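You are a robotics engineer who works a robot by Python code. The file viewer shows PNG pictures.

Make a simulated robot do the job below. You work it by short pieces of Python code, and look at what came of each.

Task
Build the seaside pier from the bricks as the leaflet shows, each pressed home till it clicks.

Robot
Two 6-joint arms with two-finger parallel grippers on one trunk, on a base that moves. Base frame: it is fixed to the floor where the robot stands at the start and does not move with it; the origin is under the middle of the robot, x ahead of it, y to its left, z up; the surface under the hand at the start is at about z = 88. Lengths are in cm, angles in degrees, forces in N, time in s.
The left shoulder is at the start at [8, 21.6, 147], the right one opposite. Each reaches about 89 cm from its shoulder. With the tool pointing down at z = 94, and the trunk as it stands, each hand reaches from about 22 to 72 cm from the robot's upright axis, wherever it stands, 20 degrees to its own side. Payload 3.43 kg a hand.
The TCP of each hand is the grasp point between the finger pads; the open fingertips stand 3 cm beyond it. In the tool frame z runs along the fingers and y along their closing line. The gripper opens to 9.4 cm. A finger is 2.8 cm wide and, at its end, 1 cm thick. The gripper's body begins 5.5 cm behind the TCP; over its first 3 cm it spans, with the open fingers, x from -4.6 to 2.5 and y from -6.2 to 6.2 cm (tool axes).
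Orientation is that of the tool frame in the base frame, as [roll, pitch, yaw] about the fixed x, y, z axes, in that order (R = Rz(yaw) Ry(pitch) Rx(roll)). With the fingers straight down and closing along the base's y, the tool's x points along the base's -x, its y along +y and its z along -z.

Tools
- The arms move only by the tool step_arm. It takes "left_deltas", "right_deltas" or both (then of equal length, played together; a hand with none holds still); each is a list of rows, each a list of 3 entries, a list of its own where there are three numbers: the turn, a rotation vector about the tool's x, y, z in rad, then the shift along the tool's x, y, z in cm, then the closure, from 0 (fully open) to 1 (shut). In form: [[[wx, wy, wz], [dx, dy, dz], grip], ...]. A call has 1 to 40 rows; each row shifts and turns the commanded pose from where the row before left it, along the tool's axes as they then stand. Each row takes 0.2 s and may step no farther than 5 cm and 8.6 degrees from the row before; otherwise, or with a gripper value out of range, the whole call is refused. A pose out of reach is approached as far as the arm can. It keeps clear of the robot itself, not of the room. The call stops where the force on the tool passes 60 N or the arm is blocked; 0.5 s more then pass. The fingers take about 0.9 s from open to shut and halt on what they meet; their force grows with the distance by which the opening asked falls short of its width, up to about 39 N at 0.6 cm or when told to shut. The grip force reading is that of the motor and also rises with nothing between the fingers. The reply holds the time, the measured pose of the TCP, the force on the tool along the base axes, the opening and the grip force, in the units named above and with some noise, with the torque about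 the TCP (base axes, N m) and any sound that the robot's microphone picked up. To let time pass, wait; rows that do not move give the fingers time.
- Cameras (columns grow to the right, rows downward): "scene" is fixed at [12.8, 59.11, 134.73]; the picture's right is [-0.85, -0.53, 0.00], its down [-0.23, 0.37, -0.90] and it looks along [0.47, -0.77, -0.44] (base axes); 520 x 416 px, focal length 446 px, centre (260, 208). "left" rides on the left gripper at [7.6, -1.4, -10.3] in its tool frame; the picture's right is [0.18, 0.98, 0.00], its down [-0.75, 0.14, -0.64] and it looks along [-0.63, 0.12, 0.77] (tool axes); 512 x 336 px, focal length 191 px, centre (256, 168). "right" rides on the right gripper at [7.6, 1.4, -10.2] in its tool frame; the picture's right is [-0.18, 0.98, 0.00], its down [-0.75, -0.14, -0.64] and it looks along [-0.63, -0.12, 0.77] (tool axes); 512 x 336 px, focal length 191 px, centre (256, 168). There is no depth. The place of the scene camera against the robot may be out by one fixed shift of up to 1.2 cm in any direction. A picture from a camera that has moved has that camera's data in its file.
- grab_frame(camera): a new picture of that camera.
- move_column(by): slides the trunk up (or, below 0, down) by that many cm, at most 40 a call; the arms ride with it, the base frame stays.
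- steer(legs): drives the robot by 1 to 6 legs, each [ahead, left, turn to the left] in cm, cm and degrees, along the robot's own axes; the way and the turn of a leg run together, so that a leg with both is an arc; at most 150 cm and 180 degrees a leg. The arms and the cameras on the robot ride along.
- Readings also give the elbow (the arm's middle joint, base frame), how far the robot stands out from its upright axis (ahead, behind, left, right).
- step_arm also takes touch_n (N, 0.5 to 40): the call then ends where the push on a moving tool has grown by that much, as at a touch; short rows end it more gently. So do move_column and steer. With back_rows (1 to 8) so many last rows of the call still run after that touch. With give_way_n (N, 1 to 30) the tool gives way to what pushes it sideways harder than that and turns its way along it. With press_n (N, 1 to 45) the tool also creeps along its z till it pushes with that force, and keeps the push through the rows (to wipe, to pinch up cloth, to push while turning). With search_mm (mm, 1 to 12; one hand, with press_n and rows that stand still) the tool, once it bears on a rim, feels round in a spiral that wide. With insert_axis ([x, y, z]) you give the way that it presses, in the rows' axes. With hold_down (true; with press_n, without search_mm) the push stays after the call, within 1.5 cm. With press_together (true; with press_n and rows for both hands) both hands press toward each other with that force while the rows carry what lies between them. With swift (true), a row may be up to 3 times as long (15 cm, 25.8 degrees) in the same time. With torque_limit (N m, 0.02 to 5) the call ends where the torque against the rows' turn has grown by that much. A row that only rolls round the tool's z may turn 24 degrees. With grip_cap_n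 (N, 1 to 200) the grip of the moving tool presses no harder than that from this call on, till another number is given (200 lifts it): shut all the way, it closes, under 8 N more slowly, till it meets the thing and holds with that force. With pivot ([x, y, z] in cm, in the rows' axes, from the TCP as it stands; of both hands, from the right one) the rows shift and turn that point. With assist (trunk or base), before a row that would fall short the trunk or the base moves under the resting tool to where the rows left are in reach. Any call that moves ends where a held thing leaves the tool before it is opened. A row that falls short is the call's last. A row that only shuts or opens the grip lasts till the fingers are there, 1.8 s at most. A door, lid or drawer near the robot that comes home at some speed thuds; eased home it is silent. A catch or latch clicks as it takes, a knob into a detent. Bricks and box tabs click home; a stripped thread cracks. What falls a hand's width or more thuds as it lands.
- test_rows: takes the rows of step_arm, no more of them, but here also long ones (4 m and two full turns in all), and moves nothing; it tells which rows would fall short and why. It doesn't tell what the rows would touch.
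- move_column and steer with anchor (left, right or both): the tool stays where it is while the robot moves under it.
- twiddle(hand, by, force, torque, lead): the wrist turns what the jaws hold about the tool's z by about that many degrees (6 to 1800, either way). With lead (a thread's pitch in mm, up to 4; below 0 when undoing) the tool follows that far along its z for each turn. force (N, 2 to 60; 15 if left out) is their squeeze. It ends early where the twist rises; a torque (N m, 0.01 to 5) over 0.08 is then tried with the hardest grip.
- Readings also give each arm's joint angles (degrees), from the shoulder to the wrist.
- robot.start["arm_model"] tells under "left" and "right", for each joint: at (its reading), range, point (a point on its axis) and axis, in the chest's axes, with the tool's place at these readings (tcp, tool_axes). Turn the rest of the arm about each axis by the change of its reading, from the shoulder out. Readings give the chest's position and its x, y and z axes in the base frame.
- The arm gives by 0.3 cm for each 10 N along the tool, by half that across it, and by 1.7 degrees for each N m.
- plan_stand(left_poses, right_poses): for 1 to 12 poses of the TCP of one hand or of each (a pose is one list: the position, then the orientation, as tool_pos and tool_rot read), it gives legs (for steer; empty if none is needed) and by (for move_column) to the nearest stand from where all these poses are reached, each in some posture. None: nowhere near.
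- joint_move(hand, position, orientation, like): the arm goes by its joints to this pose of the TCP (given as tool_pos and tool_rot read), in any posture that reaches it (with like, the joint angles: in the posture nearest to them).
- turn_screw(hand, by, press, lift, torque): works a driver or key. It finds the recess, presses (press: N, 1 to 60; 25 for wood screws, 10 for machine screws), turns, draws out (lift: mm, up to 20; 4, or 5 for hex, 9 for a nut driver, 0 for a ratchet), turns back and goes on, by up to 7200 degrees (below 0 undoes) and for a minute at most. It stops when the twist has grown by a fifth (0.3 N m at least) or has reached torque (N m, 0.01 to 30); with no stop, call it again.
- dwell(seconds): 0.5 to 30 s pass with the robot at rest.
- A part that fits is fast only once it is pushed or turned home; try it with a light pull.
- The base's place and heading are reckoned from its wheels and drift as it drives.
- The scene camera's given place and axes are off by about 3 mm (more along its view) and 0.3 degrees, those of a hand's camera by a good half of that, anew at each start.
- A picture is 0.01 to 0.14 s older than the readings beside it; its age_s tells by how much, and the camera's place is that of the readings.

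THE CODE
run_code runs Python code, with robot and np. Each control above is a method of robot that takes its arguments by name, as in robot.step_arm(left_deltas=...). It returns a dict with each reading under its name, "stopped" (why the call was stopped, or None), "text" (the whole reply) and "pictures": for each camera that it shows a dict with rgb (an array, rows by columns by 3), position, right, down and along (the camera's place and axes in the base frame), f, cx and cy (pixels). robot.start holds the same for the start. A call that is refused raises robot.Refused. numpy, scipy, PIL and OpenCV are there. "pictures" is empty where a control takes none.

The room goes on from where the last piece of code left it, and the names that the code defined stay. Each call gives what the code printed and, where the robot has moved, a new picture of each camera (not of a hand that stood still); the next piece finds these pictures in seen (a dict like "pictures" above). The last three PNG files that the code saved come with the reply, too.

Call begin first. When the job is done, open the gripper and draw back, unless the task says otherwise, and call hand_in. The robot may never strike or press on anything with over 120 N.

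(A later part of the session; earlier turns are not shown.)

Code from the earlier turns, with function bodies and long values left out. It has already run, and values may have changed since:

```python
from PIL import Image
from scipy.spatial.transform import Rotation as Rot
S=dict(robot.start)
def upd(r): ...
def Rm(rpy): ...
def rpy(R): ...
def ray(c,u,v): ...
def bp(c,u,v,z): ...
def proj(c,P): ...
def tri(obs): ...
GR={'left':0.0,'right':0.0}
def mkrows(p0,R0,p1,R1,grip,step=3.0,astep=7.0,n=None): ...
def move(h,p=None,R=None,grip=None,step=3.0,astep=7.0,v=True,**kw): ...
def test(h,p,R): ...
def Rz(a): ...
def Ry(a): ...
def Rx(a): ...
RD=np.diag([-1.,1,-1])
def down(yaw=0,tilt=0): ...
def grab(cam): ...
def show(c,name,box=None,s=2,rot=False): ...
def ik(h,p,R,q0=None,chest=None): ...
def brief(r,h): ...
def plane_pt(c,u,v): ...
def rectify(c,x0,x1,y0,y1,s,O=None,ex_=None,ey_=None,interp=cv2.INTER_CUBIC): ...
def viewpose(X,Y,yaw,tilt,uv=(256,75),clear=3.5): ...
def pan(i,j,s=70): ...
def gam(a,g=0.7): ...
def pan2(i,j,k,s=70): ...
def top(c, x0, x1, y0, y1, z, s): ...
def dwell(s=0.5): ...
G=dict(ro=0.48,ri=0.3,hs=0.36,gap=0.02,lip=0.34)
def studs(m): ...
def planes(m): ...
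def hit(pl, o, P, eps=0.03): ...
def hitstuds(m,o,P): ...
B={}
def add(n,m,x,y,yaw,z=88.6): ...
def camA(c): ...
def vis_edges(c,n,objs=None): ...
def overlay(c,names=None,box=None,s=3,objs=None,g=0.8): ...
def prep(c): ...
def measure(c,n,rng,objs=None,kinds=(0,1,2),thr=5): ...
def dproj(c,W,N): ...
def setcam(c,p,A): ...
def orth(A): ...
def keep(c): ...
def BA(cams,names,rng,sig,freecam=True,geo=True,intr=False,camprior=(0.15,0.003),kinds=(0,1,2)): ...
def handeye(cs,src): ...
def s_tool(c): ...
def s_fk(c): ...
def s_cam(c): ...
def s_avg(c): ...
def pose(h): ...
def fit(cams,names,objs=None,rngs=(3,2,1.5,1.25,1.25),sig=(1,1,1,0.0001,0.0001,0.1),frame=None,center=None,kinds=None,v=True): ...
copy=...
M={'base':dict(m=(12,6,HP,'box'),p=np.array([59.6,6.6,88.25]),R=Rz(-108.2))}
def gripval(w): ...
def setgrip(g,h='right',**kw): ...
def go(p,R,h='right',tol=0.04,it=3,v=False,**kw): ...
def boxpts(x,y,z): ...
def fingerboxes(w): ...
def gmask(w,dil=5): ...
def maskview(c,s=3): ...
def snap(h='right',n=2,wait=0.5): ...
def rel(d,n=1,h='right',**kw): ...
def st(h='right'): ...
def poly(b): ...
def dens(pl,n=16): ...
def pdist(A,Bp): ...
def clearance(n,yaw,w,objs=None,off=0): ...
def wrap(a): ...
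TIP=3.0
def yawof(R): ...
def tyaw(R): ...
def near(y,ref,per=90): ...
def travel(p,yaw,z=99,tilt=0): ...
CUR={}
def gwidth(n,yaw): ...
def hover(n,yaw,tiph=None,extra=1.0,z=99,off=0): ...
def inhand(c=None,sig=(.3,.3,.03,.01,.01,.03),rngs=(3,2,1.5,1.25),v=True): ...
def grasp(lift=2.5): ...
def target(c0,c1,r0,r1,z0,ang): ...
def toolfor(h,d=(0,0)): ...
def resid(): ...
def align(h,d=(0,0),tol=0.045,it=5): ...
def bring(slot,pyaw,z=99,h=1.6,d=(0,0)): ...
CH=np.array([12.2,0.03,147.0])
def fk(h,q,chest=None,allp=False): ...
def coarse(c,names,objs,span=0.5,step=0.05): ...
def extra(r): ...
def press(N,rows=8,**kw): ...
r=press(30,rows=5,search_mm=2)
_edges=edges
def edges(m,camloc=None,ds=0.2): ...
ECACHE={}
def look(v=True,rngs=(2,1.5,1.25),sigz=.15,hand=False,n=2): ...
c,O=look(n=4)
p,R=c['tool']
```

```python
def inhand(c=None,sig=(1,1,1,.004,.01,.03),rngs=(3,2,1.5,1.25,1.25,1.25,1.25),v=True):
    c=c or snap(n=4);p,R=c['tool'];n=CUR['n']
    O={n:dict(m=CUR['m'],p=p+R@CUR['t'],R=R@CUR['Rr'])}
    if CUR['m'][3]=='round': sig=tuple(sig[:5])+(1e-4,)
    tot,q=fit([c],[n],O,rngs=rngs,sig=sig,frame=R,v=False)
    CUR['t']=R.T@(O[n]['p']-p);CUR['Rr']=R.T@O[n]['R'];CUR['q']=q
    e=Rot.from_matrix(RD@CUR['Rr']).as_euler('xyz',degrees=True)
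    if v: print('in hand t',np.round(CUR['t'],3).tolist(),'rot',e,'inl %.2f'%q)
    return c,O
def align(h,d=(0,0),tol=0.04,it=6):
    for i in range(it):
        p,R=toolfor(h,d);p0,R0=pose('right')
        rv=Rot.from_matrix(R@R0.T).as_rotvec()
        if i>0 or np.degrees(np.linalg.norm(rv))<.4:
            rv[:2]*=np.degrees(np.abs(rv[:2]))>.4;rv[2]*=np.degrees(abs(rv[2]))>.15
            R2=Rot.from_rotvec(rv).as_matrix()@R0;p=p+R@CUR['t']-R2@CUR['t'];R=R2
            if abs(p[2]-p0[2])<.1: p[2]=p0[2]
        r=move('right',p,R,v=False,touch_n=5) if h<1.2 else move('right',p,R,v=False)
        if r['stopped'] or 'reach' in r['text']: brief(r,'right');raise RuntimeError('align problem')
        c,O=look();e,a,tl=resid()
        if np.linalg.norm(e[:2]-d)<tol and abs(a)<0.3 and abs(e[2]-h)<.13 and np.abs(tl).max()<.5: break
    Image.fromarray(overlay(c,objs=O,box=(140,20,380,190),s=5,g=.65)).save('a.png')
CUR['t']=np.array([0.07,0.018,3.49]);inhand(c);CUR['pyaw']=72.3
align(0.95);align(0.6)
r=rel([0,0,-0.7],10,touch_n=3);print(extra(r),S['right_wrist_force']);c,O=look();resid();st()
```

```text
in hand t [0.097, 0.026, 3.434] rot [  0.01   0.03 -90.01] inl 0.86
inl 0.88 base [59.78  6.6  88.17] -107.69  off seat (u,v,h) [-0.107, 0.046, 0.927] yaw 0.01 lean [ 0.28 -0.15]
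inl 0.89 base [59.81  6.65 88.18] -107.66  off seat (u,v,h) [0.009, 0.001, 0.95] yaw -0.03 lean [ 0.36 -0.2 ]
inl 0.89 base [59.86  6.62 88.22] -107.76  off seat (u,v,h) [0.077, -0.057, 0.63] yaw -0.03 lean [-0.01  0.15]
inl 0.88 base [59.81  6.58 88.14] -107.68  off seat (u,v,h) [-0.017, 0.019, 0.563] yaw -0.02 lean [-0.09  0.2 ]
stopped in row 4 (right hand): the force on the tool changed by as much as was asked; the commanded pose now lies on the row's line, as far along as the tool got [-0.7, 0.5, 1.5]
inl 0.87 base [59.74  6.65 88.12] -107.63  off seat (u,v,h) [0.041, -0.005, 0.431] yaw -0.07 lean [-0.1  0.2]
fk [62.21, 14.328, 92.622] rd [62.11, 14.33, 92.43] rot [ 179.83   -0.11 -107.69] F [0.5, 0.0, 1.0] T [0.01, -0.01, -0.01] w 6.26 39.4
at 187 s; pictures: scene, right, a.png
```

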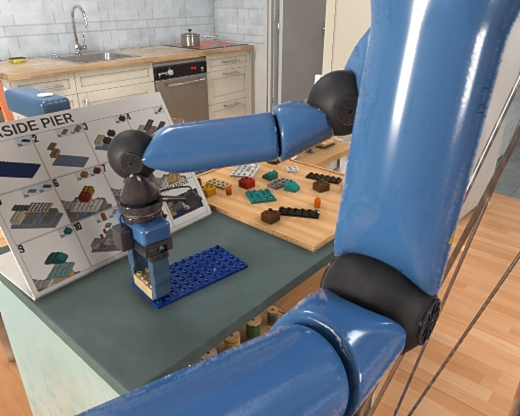

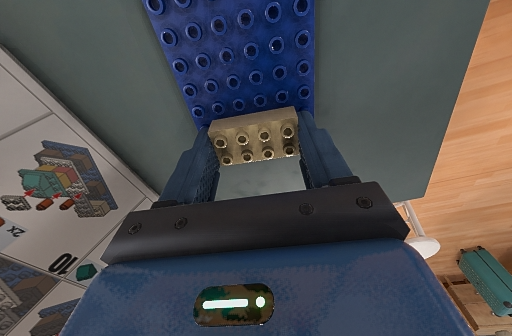

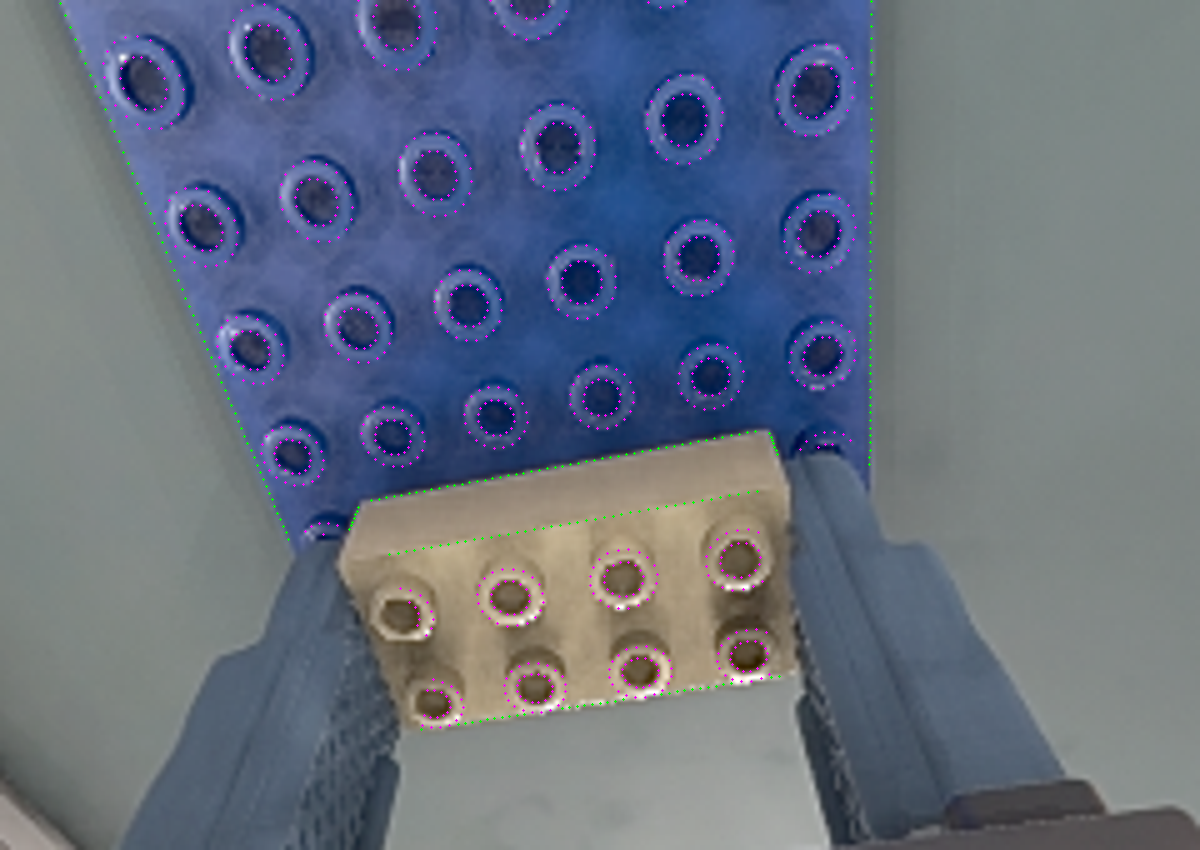

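```python
r=press(30,rows=10);c,O=look();resid();st()
```

```text
press: heard: click F [-3.7, -5.3, 29.8] T [-0.18, 0.04, 0.0]
inl 0.88 base [60.04  6.81 87.97] -107.71  off seat (u,v,h) [0.038, -0.004, 0.066] yaw -0.07 lean [-0.12 -0.02]
fk [62.511, 14.491, 92.109] rd [62.18, 14.47, 92.11] rot [-179.95   -0.13 -107.77] F [-3.9, -5.5, 30.5] T [-0.27, 0.12, 0.0] w 6.26 38.6
at 190 s; pictures: scene, right
```

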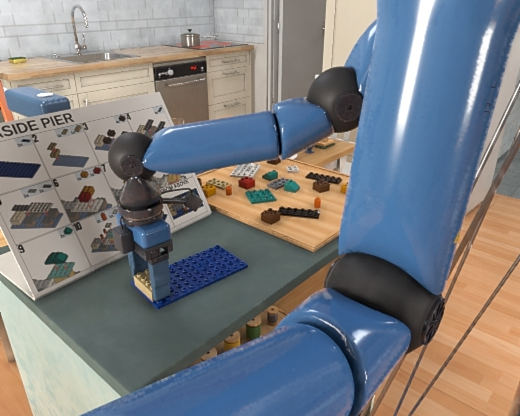

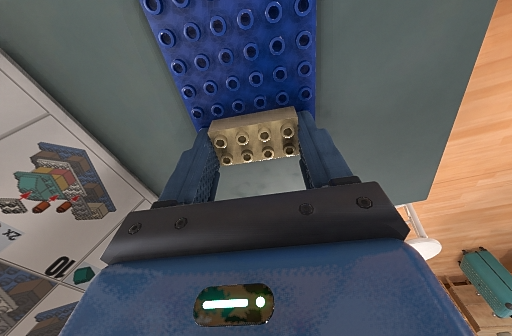

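```python
def release(extra_=1.0,lift=3.0,N=2):
    if N: press(N,rows=8)
    setgrip(gripval(CUR['w']+extra_));dwell()
    pt,Rt=target(*CUR['slot']);M[CUR['n']]=dict(m=CUR['m'],p=pt,R=Rt,on=True,slot=CUR['slot']);n=CUR['n'];CUR['t']=None
    r=rel([0,0,lift],4);c,O=look();print()
    O2=copy.deepcopy(M);tot,q=fit([c],[n],O2,rngs=(2,1.5,1.25,1.25),sig=(1,1,1,.01,.01,1e-4 if M[n]['m'][3]=='round' else .05),frame=M['base']['R'])
    Image.fromarray(overlay(c,objs=M,box=(100,0,420,210),s=4,g=.65)).save('a.png');return c
c=release()
travel([54,-32,96],0);c=snap(n=3);print(S['chest position'],S['chest axes'])
O=copy.deepcopy(B);coarse(c,list(B),O);fit([c],list(B),O,rngs=(2,1.5,1.25,1.25));print(O['teal']['p'])
for n in O:
    if len(vis_edges(c,n,O)[0])>100:
        O2=copy.deepcopy(O);fit([c],[n],O2,rngs=(1.5,1.25,1.25,1.25,1.25),sig=(1,1,1,1e-4,1e-4,.05),v=False,kinds=(1,2) if O[n]['m'][3]=='box' else None);print(n,O2[n]['p'])
```

```text
press:  F [0.1, -0.5, 2.8] T [-0.03, -0.17, 0.0]
inl 0.89 base [59.8   6.63 88.16] -107.66
fit ['tanB'] d [ 0.04 -0.01  0.09] [-0.06  0.04 -0.06] n 502 med 0.18 inl 0.89
[12.14, -0.01, 146.91] [[1.0, 0.0013, -0.0001], [-0.0013, 1.0, 0.0], [0.0001, 0.0, 1.0]]
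fit 19 d [-0.09  0.02  0.16] [ 0.   -0.   -0.06] n 2356 med 0.23 inl 0.78
[ 66.05 -27.73  89.03]
teal [ 65.98 -27.68  89.11]
blackA [ 53.74 -24.44  89.01]
blackB [ 57.62 -46.96  89.02]
br1 [ 57.59 -18.5   89.17]
br2 [ 55.18 -39.97  89.14]
ye1 [ 48.49 -42.33  89.11]
re1 [ 43.8  -40.48  89.09]
or1 [ 51.89 -30.26  88.63]
sl1 [ 61.61 -36.21  89.11]
at 201 s; pictures: scene, right, a.png
```

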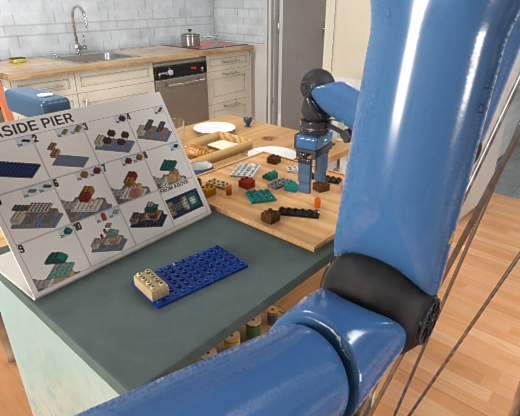

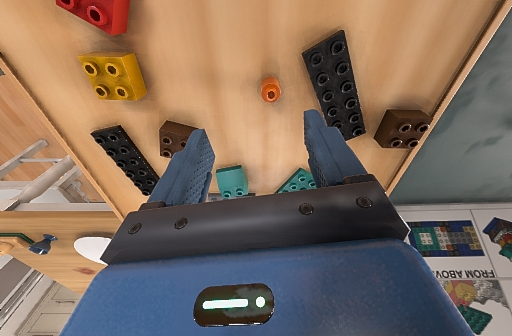

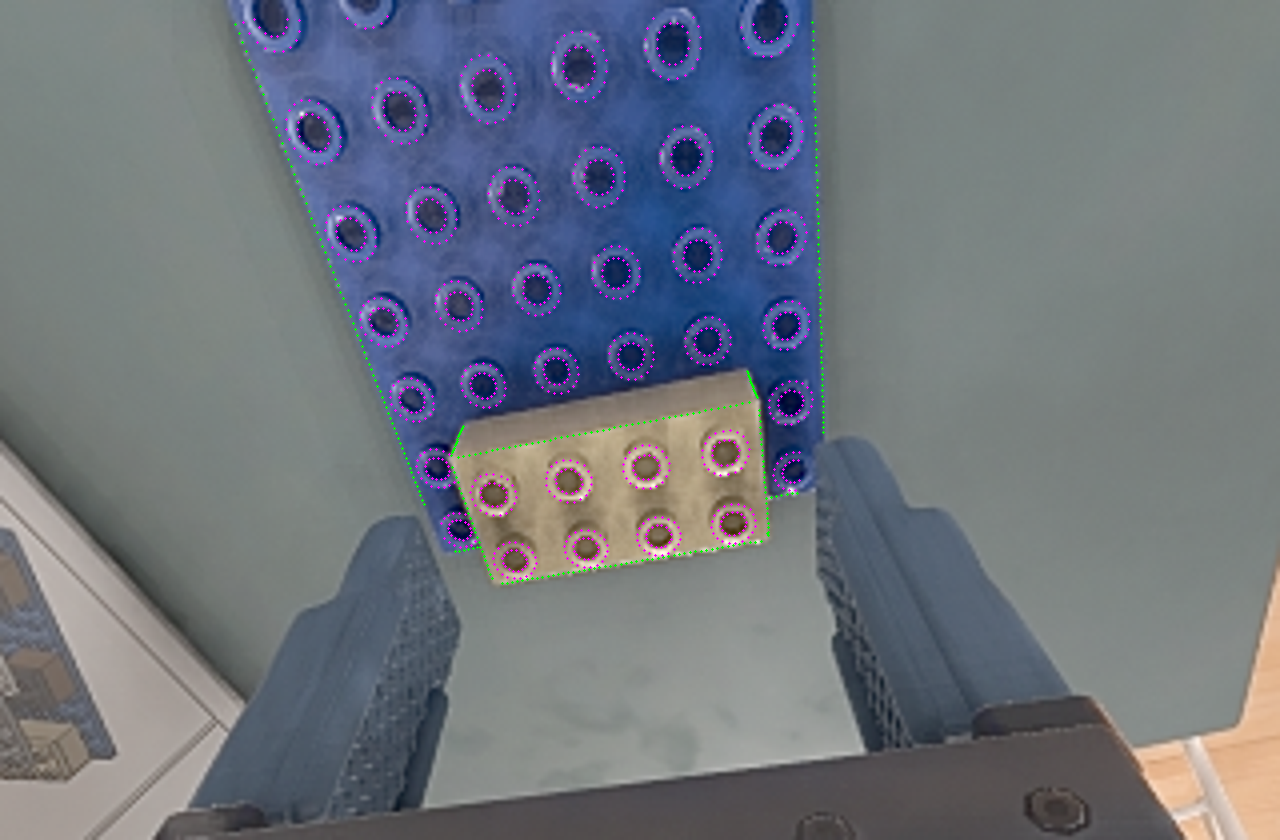

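```python
B=O;ZT=89.09
for b in B.values(): b['p'][2]=ZT
def feas(p,R,d):
    az=np.degrees(np.arctan2(p[1]+21.6,p[0]-20.2))
    q,e=ik('right',np.array(p,float),R,q0=[-az,25,0,75,0,-100,np.clip(az-tyaw(R),-170,170)],chest=CH-[0,0,d]);return e<0.02 and q[3]>18 and q[5]>-114,q
for d in(-3.5,0,5,10,15,20):
    print(d,[(z,(lambda L:(L[0],L[-1]) if L else None)([r_ for r_ in range(28,68) if feas([20.2+r_,-21.6,z],down(0),d)[0]])) for z in(92,96,99,103)])
```

```text
-3.5 [(92, (28, 56)), (96, (28, 59)), (99, (28, 60)), (103, (28, 62))]
0 [(92, (28, 58)), (96, (28, 61)), (99, (28, 62)), (103, (46, 64))]
5 [(92, (28, 61)), (96, (41, 63)), (99, (48, 64)), (103, (54, 65))]
10 [(92, (44, 63)), (96, (52, 65)), (99, (55, 65)), (103, (59, 66))]
15 [(92, (53, 65)), (96, (57, 66)), (99, (60, 67)), (103, (63, 67))]
20 [(92, (58, 66)), (96, (61, 67)), (99, (63, 67)), (103, (65, 67))]
at 201 s; pictures: none, as the robot has not moved
```

```python
def trunk(d):
    cur=S['trunk travel left (down, up)'][1]-3.9
    r=upd(robot.move_column(by=float(cur-d),anchor='right'));print('trunk',S['trunk travel left (down, up)'],extra(r),pose('right')[0]);return r
def fitpart(c,n,sz=0.08,span=0.4):
    b=B[n];rnd=b['m'][3]=='round';z0=b['p'][2]
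    coarse(c,[n],B,span)
    fit([c],[n],rngs=(2,1.5),sig=(1,1,1e-3,1e-4,1e-4,1e-4 if rnd else .1),v=False)
    if b['m'][3]=='box': tot,q=fit([c],[n],rngs=(1.25,)*4,sig=(1,1,sz,1e-4,1e-4,.1),kinds=(1,2),v=False)
    else: tot,q=fit([c],[n],rngs=(1.25,)*2,sig=(1,1,1e-3,1e-4,1e-4,1e-4 if rnd else .1),v=False)
    print(n,b['p'],'yaw %.1f inl %.2f'%(yawof(b['R']),q));return q
def hover(n,yaw,tiph=None,extra=1.0,z=99,off=0):
    b=B[n];rnd=b['m'][3]=='round'
    if tiph is None: tiph=0.7 if b['m'][2]>1 else 0.1
    if not rnd: yaw=near(yawof(b['R']),yaw)
    w=gwidth(n,yaw);GR['right']=gripval(w+extra)
    travel([*b['p'][:2],ZT+2.9+TIP],yaw,z);c=snap();fitpart(c,n)
    if not rnd: yaw=near(yawof(b['R']),yaw)
    CUR.clear();CUR.update(n=n,yaw=yaw,w=w,tiph=tiph,off=off);print(' tool yaw',round(yaw,1),'w',w,'clear',clearance(n,yaw,w+extra,off=off))
    Image.fromarray(overlay(c,box=(130,40,390,210),s=4)).save('a.png');return c
def grasp(lift=2.5):
    n,yaw=CUR['n'],CUR['yaw'];b=B[n];R=down(yaw);xy=b['p'][:2]+R[:2,0]*CUR['off']
    go([*xy,ZT+2.6+TIP],R,it=1)
    go([*xy,ZT+CUR['tiph']+TIP+0.4],R,it=1,touch_n=6,step=1.0)
    c=snap(wait=0,n=3);q=fitpart(c,n,span=.25)
    if b['m'][3]!='round': R=down(near(yawof(b['R']),yaw))
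    xy=b['p'][:2]+R[:2,0]*CUR['off'];zf=np.clip(b['p'][2],ZT-.15,ZT+.15)
    e,a=go([*xy,zf+CUR['tiph']+TIP],R,it=2,tol=0.09);print('grasp err',e,a,S['right_wrist_force'])
    p,R=pose('right');CUR.update(m=b['m'],t=R.T@(np.r_[b['p'][:2],zf]-p),Rr=R.T@b['R']);CUR['t'][1]=0;CUR['t0']=CUR['t'].copy()
    r=setgrip(1.0);dwell();print('t0',CUR['t0'],'w',S['right_width'],S['right_grip_force'],'F',S['right_wrist_force'],extra(r))
    rel([0,0,lift],3);CUR['orig']=B.pop(n)
    c,O=inhand();Image.fromarray(overlay(c,objs=O,box=(170,60,350,200),s=6)).save('b.png')
def inhand(c=None,sz=0.1,v=True,tilt=(.004,.01)):
    c=c or snap(n=4);p,R=c['tool'];n=CUR['n'];kind=CUR['m'][3]
    O={n:dict(m=CUR['m'],p=p+R@CUR['t'],R=R@CUR['Rr'])};sy=1e-4 if kind=='round' else .03
    fit([c],[n],O,rngs=(3,2,1.5),sig=(1,1,1e-3,1e-3,1e-3,sy),frame=R,v=False)
    if kind=='box': tot,q=fit([c],[n],O,rngs=(1.25,)*5,sig=(1,1,sz,*tilt,sy),frame=R,kinds=(1,2),v=False)
    else: tot,q=fit([c],[n],O,rngs=(1.25,)*3,sig=(1,1,1e-3,*tilt,sy),frame=R,v=False)
    CUR['t']=R.T@(O[n]['p']-p);CUR['Rr']=R.T@O[n]['R'];CUR['q']=q
    e=Rot.from_matrix(RD@CUR['Rr']).as_euler('xyz',degrees=True)
    if v: print('in hand t',np.round(CUR['t'],3).tolist(),'rot',e,'inl %.2f'%q)
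    return c,O
GR['right']=gripval(4.2)
travel([77,-33,98],-7,z=98);trunk(10)
c=hover('tanP',-7,z=98)
```

```text
trunk [-70.1, 13.9]  [ 76.96 -33.01  97.96]
tanP [ 79.59 -28.81  89.08] yaw -6.9 inl 0.86
 tool yaw -6.9 w 3.2 clear (1.31, 'br4')
at 210 s; pictures: scene, right, left, a.png
```

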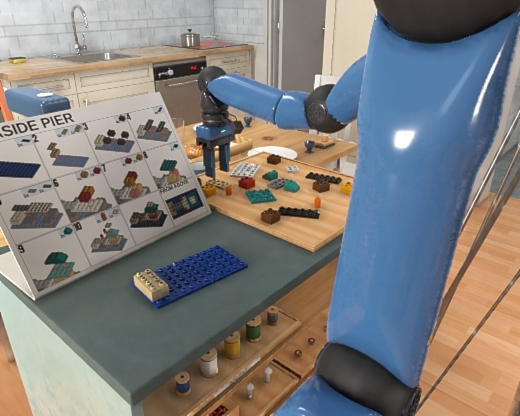

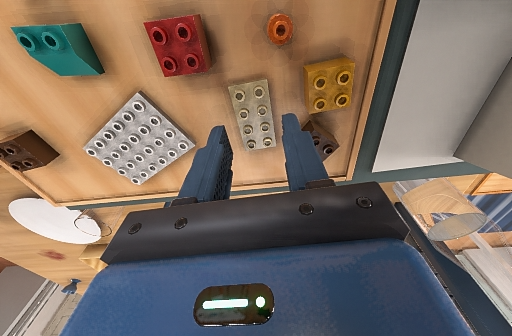

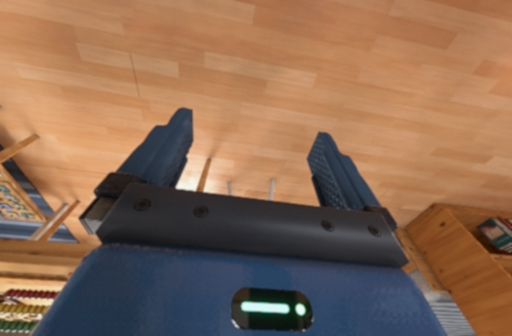

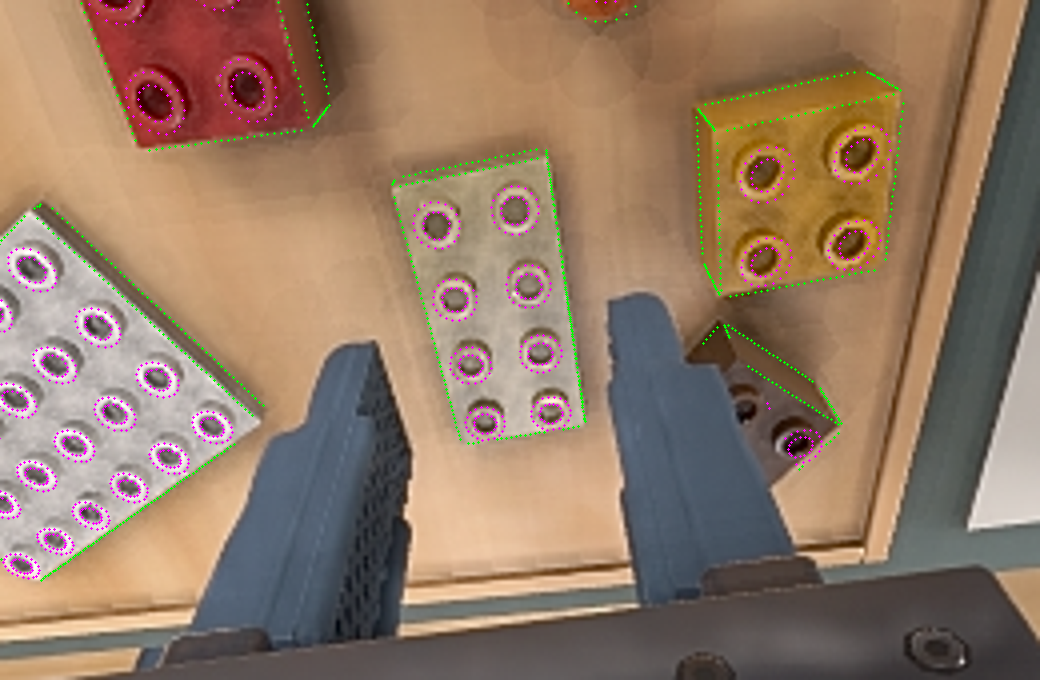

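```python
grasp()
```

```text
tanP [ 79.54 -28.83  89.03] yaw -6.9 inl 0.83
grasp err [ 0.05 -0.09  0.11] [-0.04 -0.32  0.07] [0.4, -0.1, 0.0]
t0 [0.08 0.   3.21] w 3.08 38.7 F [0.2, 0.5, -0.1] 
in hand t [0.016, 0.013, 3.15] rot [0.   0.04 0.23] inl 0.85
at 218 s; pictures: scene, right, b.png
```

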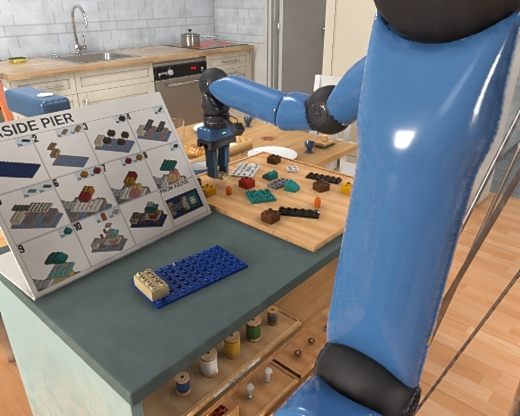

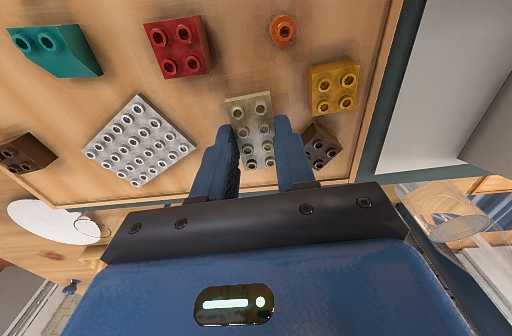

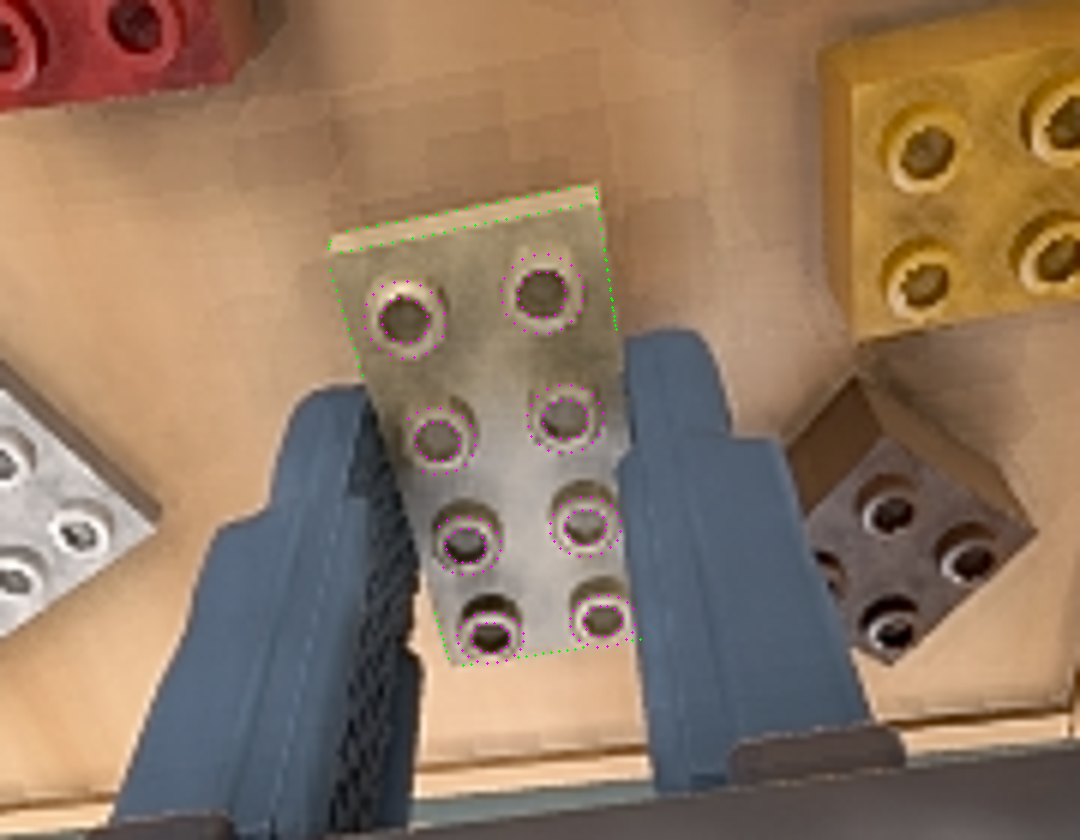

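```python
def myaw(): return yawof(M['base']['R'])+90
def bring(slot,dyaw,z=99,h=1.8,d=(0,0)):
    pyaw=myaw()+dyaw;CUR.update(slot=slot,pyaw=pyaw);p,R=toolfor(h,d)
    if pose('right')[0][0]>66: travel([60,-24,z],tyaw(pose('right')[1]),z)
    travel(p,tyaw(R),z)
    c,O=look(hand=True,n=4);resid()
def touchdown():
    r=rel([0,0,-0.8],12,touch_n=3);print('touch' if r['stopped'] else 'NO TOUCH',S['right_wrist_force'],'heard' in r['text'] and extra(r));c,O=look();e,a,tl=resid();print('  rd',S['right_tool_pos']);return e
travel([77,-33,98],-7,z=98);trunk(0)
bring((0,1,1,4,2.56,90),0)
align(1.0);align(0.65);e=touchdown()
```

```text
trunk [-80.1, 3.9]  [ 77.12 -33.01  98.21]
in hand t [0.009, 0.03, 3.148] rot [-0.01  0.04 -0.08] inl 0.84
inl 0.82 base [59.92  6.66 88.35] -107.72  off seat (u,v,h) [0.035, -0.112, 1.524] yaw -0.24 lean [ 0.12 -0.17]
inl 0.87 base [59.84  6.68 88.36] -107.70  off seat (u,v,h) [0.041, -0.034, 0.985] yaw -0.26 lean [ 0.03 -0.12]
inl 0.86 base [59.82  6.68 88.31] -107.71  off seat (u,v,h) [0.036, 0.053, 0.917] yaw 0.25 lean [ 0.08 -0.03]
inl 0.86 base [59.82  6.61 88.34] -107.68  off seat (u,v,h) [0.024, 0.04, 0.882] yaw 0.22 lean [-0.06 -0.06]
inl 0.85 base [59.89  6.65 88.39] -107.69  off seat (u,v,h) [-0.003, 0.047, 1.04] yaw -0.27 lean [ 0.03 -0.12]
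inl 0.88 base [59.77  6.66 88.31] -107.69  off seat (u,v,h) [-0.011, -0.074, 0.986] yaw 0.23 lean [-0.06 -0.06]
inl 0.86 base [59.82  6.63 88.33] -107.67  off seat (u,v,h) [-0.011, -0.023, 1.007] yaw -0.29 lean [-0.06 -0.06]
inl 0.87 base [59.83  6.67 88.36] -107.68  off seat (u,v,h) [-0.099, 0.053, 0.75] yaw 0.22 lean [-0.06 -0.06]
inl 0.88 base [59.81  6.63 88.31] -107.69  off seat (u,v,h) [-0.045, 0.001, 0.61] yaw 0.23 lean [-0.06 -0.06]
inl 0.87 base [59.83  6.62 88.3 ] -107.68  off seat (u,v,h) [0.076, 0.019, 0.59] yaw -0.27 lean [-0.06 -0.06]
inl 0.87 base [59.81  6.69 88.35] -107.58  off seat (u,v,h) [0.069, -0.108, 0.556] yaw -0.28 lean [-0.06 -0.06]
inl 0.88 base [59.84  6.64 88.31] -107.69  off seat (u,v,h) [-0.069, -0.004, 0.592] yaw 0.23 lean [-0.06 -0.06]
inl 0.86 base [59.82  6.66 88.34] -107.68  off seat (u,v,h) [0.077, 0.057, 0.534] yaw 0.22 lean [-0.06 -0.06]
touch [0.7, -0.6, 0.7] False
inl 0.87 base [59.83  6.67 88.13] -107.69  off seat (u,v,h) [0.061, 0.062, 0.425] yaw 0.23 lean [-0.06 -0.06]
  rd [62.14, 14.31, 94.18]
at 246 s; pictures: scene, right, left, a.png
```

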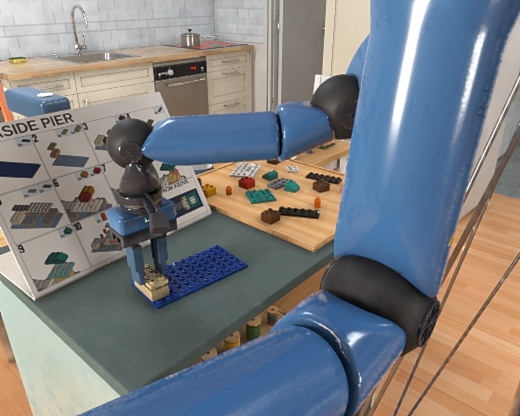

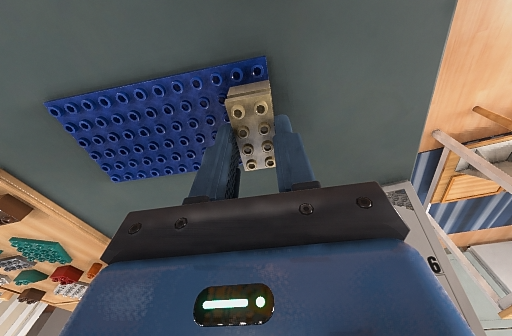

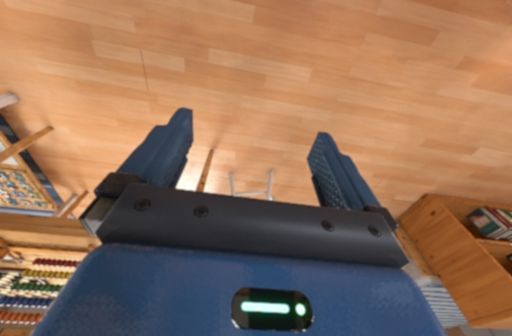

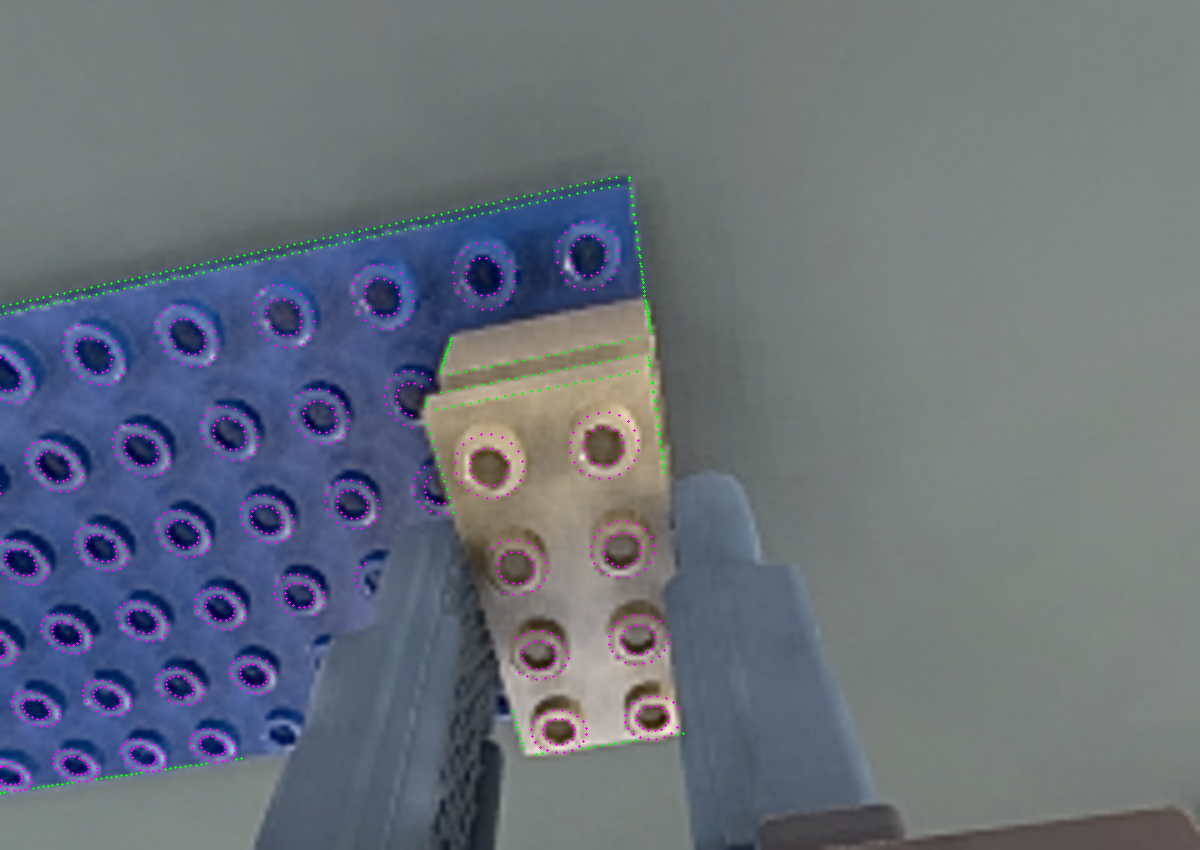

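```python
def align(h,d=(0,0),tol=0.045,it=7,gain=0.65):
    for i in range(it):
        p,R=toolfor(h,d);p0,R0=pose('right')
        rv=Rot.from_matrix(R@R0.T).as_rotvec()
        rv[:2]*=np.degrees(np.abs(rv[:2]))>.45;rv[2]*=np.degrees(abs(rv[2]))>.3
        if np.degrees(np.linalg.norm(rv))<1: rv*=gain
        R2=Rot.from_rotvec(rv).as_matrix()@R0;p=p+R@CUR['t']-R2@CUR['t'];R=R2
        if abs(p[2]-p0[2])<.1: p[2]=p0[2]
        if np.linalg.norm(p[:2]-p0[:2])<.25: p[:2]=p0[:2]+gain*(p[:2]-p0[:2])
        r=move('right',p,R,v=False,touch_n=5) if h<1.2 else move('right',p,R,v=False)
        if r['stopped'] or 'reach' in r['text']: brief(r,'right');raise RuntimeError('align problem')
        c,O=look();e,a,tl=resid()
        if np.linalg.norm(e[:2]-d)<tol and abs(a)<0.4 and abs(e[2]-h)<.15 and np.abs(tl).max()<.55: break
    Image.fromarray(overlay(c,objs=O,box=(140,20,380,190),s=5,g=.65)).save('a.png')
r=press(30,rows=10);c,O=look(hand=True);resid();st()
```

```text
press: heard: click F [-3.8, -3.6, 31.5] T [-0.18, 0.17, 0.02]
in hand t [-0.0, 0.028, 3.146] rot [-0.02  0.04 -0.07] inl 0.84
inl 0.89 base [60.17  6.78 87.97] -107.24  off seat (u,v,h) [-0.002, 0.02, -0.035] yaw -0.21 lean [ 0.01 -0.13]
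fk [62.542, 14.388, 93.641] rd [62.18, 14.46, 93.71] rot [179.96   0.16 162.63] F [-4.5, -3.5, 30.9] T [-0.18, 0.22, 0.0] w 3.08 39.1
at 249 s; pictures: scene, right
```

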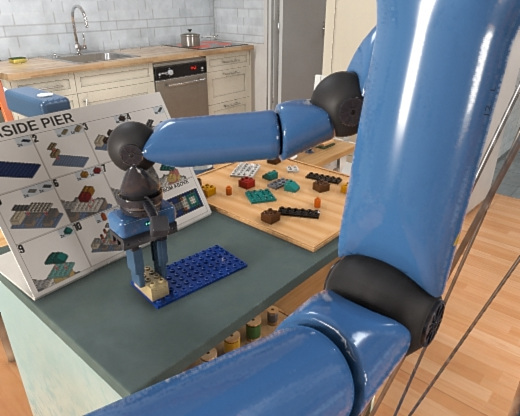

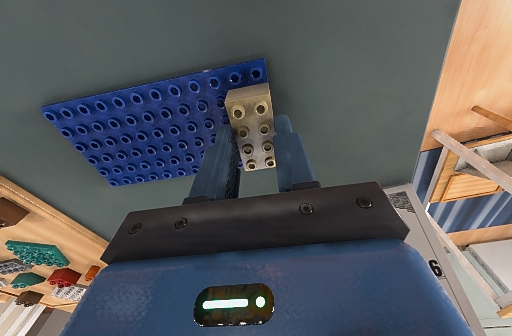

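```python
c=release();Image.open('a.png').save('c.png')
travel([58,-10,99],-18)
c=hover('br2',-27);grasp()
```

```text
press:  F [-0.4, 1.5, 1.4] T [0.08, -0.13, 0.04]
inl 0.80 base [59.86  6.51 88.11] -107.74
fit ['tanP'] d [-0.01 -0.09  0.17] [-0.38 -0.11 -0.11] n 491 med 0.19 inl 0.87
br2 [ 55.17 -40.03  89.09] yaw -27.0 inl 0.80
 tool yaw -27.0 w 3.2 clear (2.04, 'blackB')
br2 [ 55.26 -40.05  89.08] yaw -27.1 inl 0.83
grasp err [-0.05  0.   -0.04] [0.05 0.29 0.02] [0.2, -1.0, -0.1]
t0 [-0.07  0.    3.66] w 3.04 39.4 F [0.4, -0.1, 0.2] 
in hand t [0.042, 0.025, 3.695] rot [ 0.1  -0.27  0.  ] inl 0.84
at 270 s; pictures: scene, right, c.png, a.png, b.png
```

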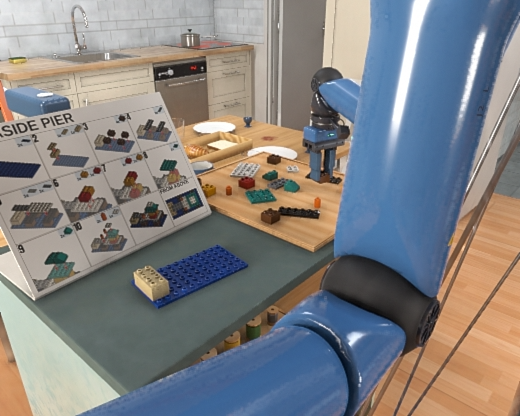

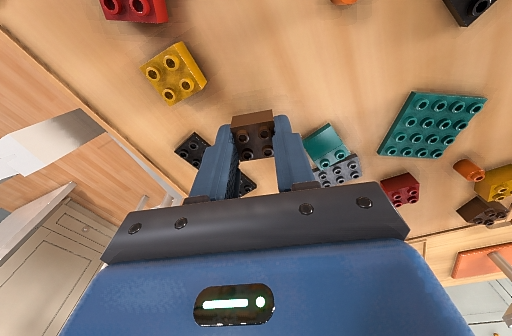

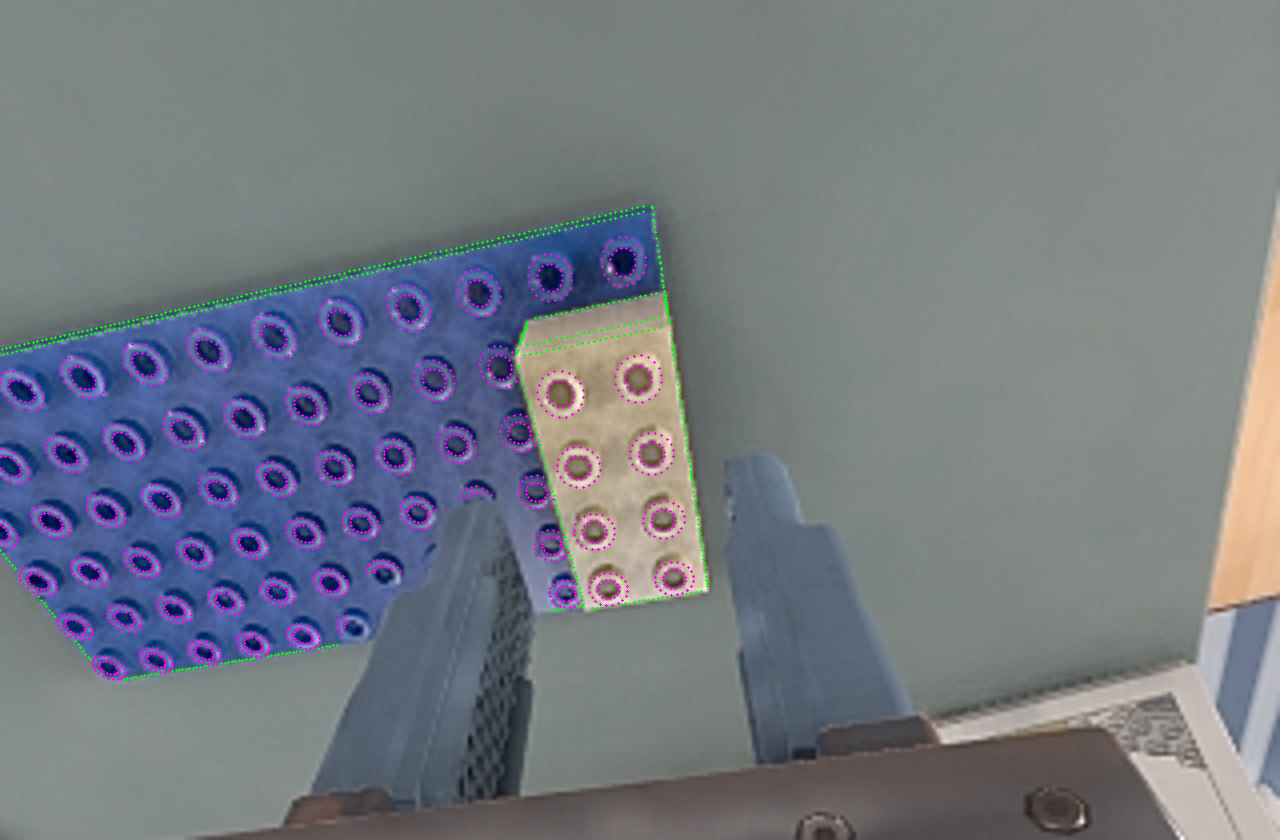

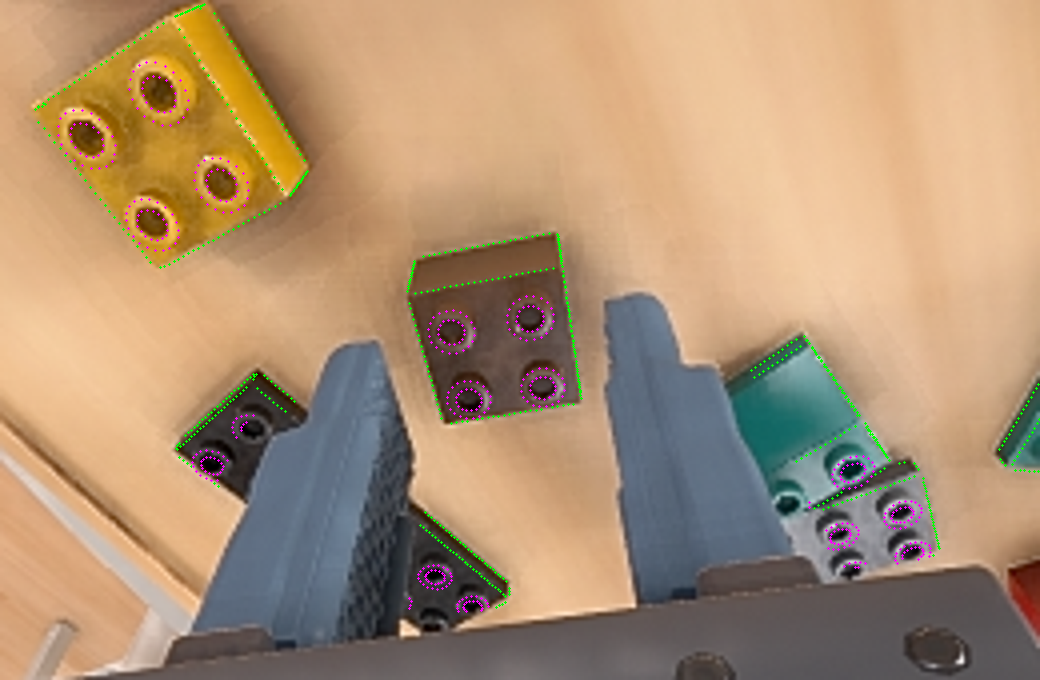

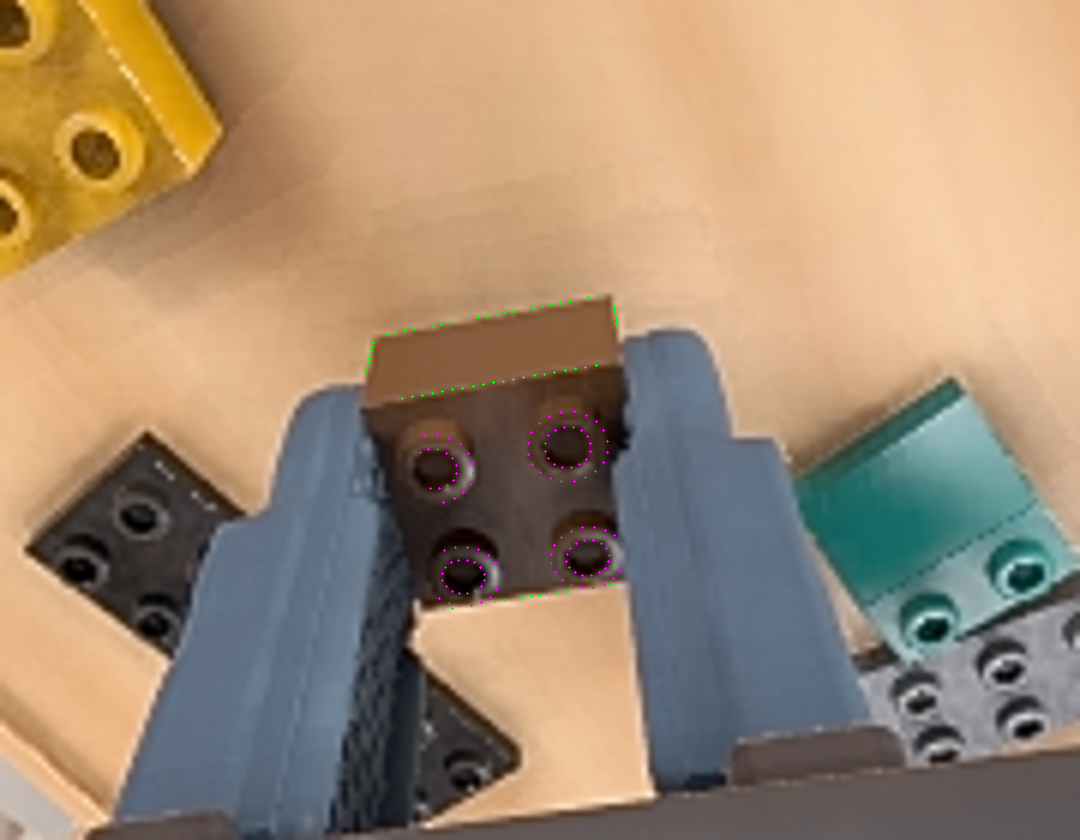

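```python
def check(c,n):
    O2=copy.deepcopy(M);k=M[n]['m'][3]
    return fit([c],[n],O2,rngs=(1.5,1.25,1.25,1.25),sig=(1,1,1 if k=='box' else .05,.01,.01,1e-4 if k=='round' else .05),frame=M['base']['R'],kinds=(1,2) if k=='box' else None)
def release(extra_=1.0,lift=3.0,N=2):
    if N: press(N,rows=8)
    setgrip(gripval(CUR['w']+extra_));dwell()
    pt,Rt=target(*CUR['slot']);M[CUR['n']]=dict(m=CUR['m'],p=pt,R=Rt,on=True,slot=CUR['slot']);n=CUR['n'];CUR['t']=None
    r=rel([0,0,lift],4);c,O=look(n=3);print();check(c,n)
    Image.fromarray(overlay(c,objs=M,box=(100,0,420,210),s=4,g=.65)).save('c.png');return c
def seat(N=28,h=0.68,d=(0,0),maxoff=0.11):
    for k in range(3):
        align(h,d);e=touchdown()
        if np.linalg.norm(e[:2])<maxoff: break
        rel([0,0,0.4],2)
    else: print('not aligned');return False
    z0=S['right_tool_pos'][2];r=press(N,rows=10);c,O=look();e,a,tl=resid();print('  sank %.2f'%(z0-S['right_tool_pos'][2]))
    return 'click' in r['text']
bring((4,5,4,5,0.64,0),0);align(1.1,it=1)
ok=seat(25)
if ok: release()
```

```text
in hand t [0.018, 0.026, 3.718] rot [ 0.11 -0.21  0.06] inl 0.65
inl 0.81 base [59.88  6.55 88.15] -107.68  off seat (u,v,h) [-0.037, -0.013, 1.83] yaw -0.12 lean [ 0.23 -0.07]
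inl 0.82 base [59.83  6.51 88.11] -107.68  off seat (u,v,h) [0.021, -0.062, 1.109] yaw -0.13 lean [ 0.15 -0.01]
inl 0.83 base [59.91  6.56 88.19] -107.70  off seat (u,v,h) [0.073, -0.113, 0.755] yaw -0.11 lean [ 0.23 -0.07]
inl 0.83 base [59.84  6.52 88.12] -107.69  off seat (u,v,h) [-0.024, -0.03, 0.719] yaw -0.12 lean [ 0.15 -0.01]
touch [0.2, -0.5, 1.8] False
inl 0.81 base [59.9   6.58 88.13] -107.70  off seat (u,v,h) [-0.004, -0.02, 0.391] yaw -0.12 lean [ 0.15 -0.01]
  rd [63.37, 7.18, 92.66]
press: heard: click F [-1.5, -3.6, 25.0] T [-0.14, 0.12, 0.03]
inl 0.81 base [60.16  6.7  88.04] -107.68  off seat (u,v,h) [-0.005, -0.018, 0.052] yaw -0.14 lean [ 0.25 -0.21]
  sank 0.24
press:  F [0.5, 0.3, 2.4] T [0.0, -0.12, 0.01]
inl 0.83 base [59.87  6.63 88.14] -107.68
fit ['br2'] d [-0.01 -0.07  0.16] [-0.   -0.02 -0.37] n 121 med 0.22 inl 0.73
at 290 s; pictures: scene, right, a.png, c.png
```

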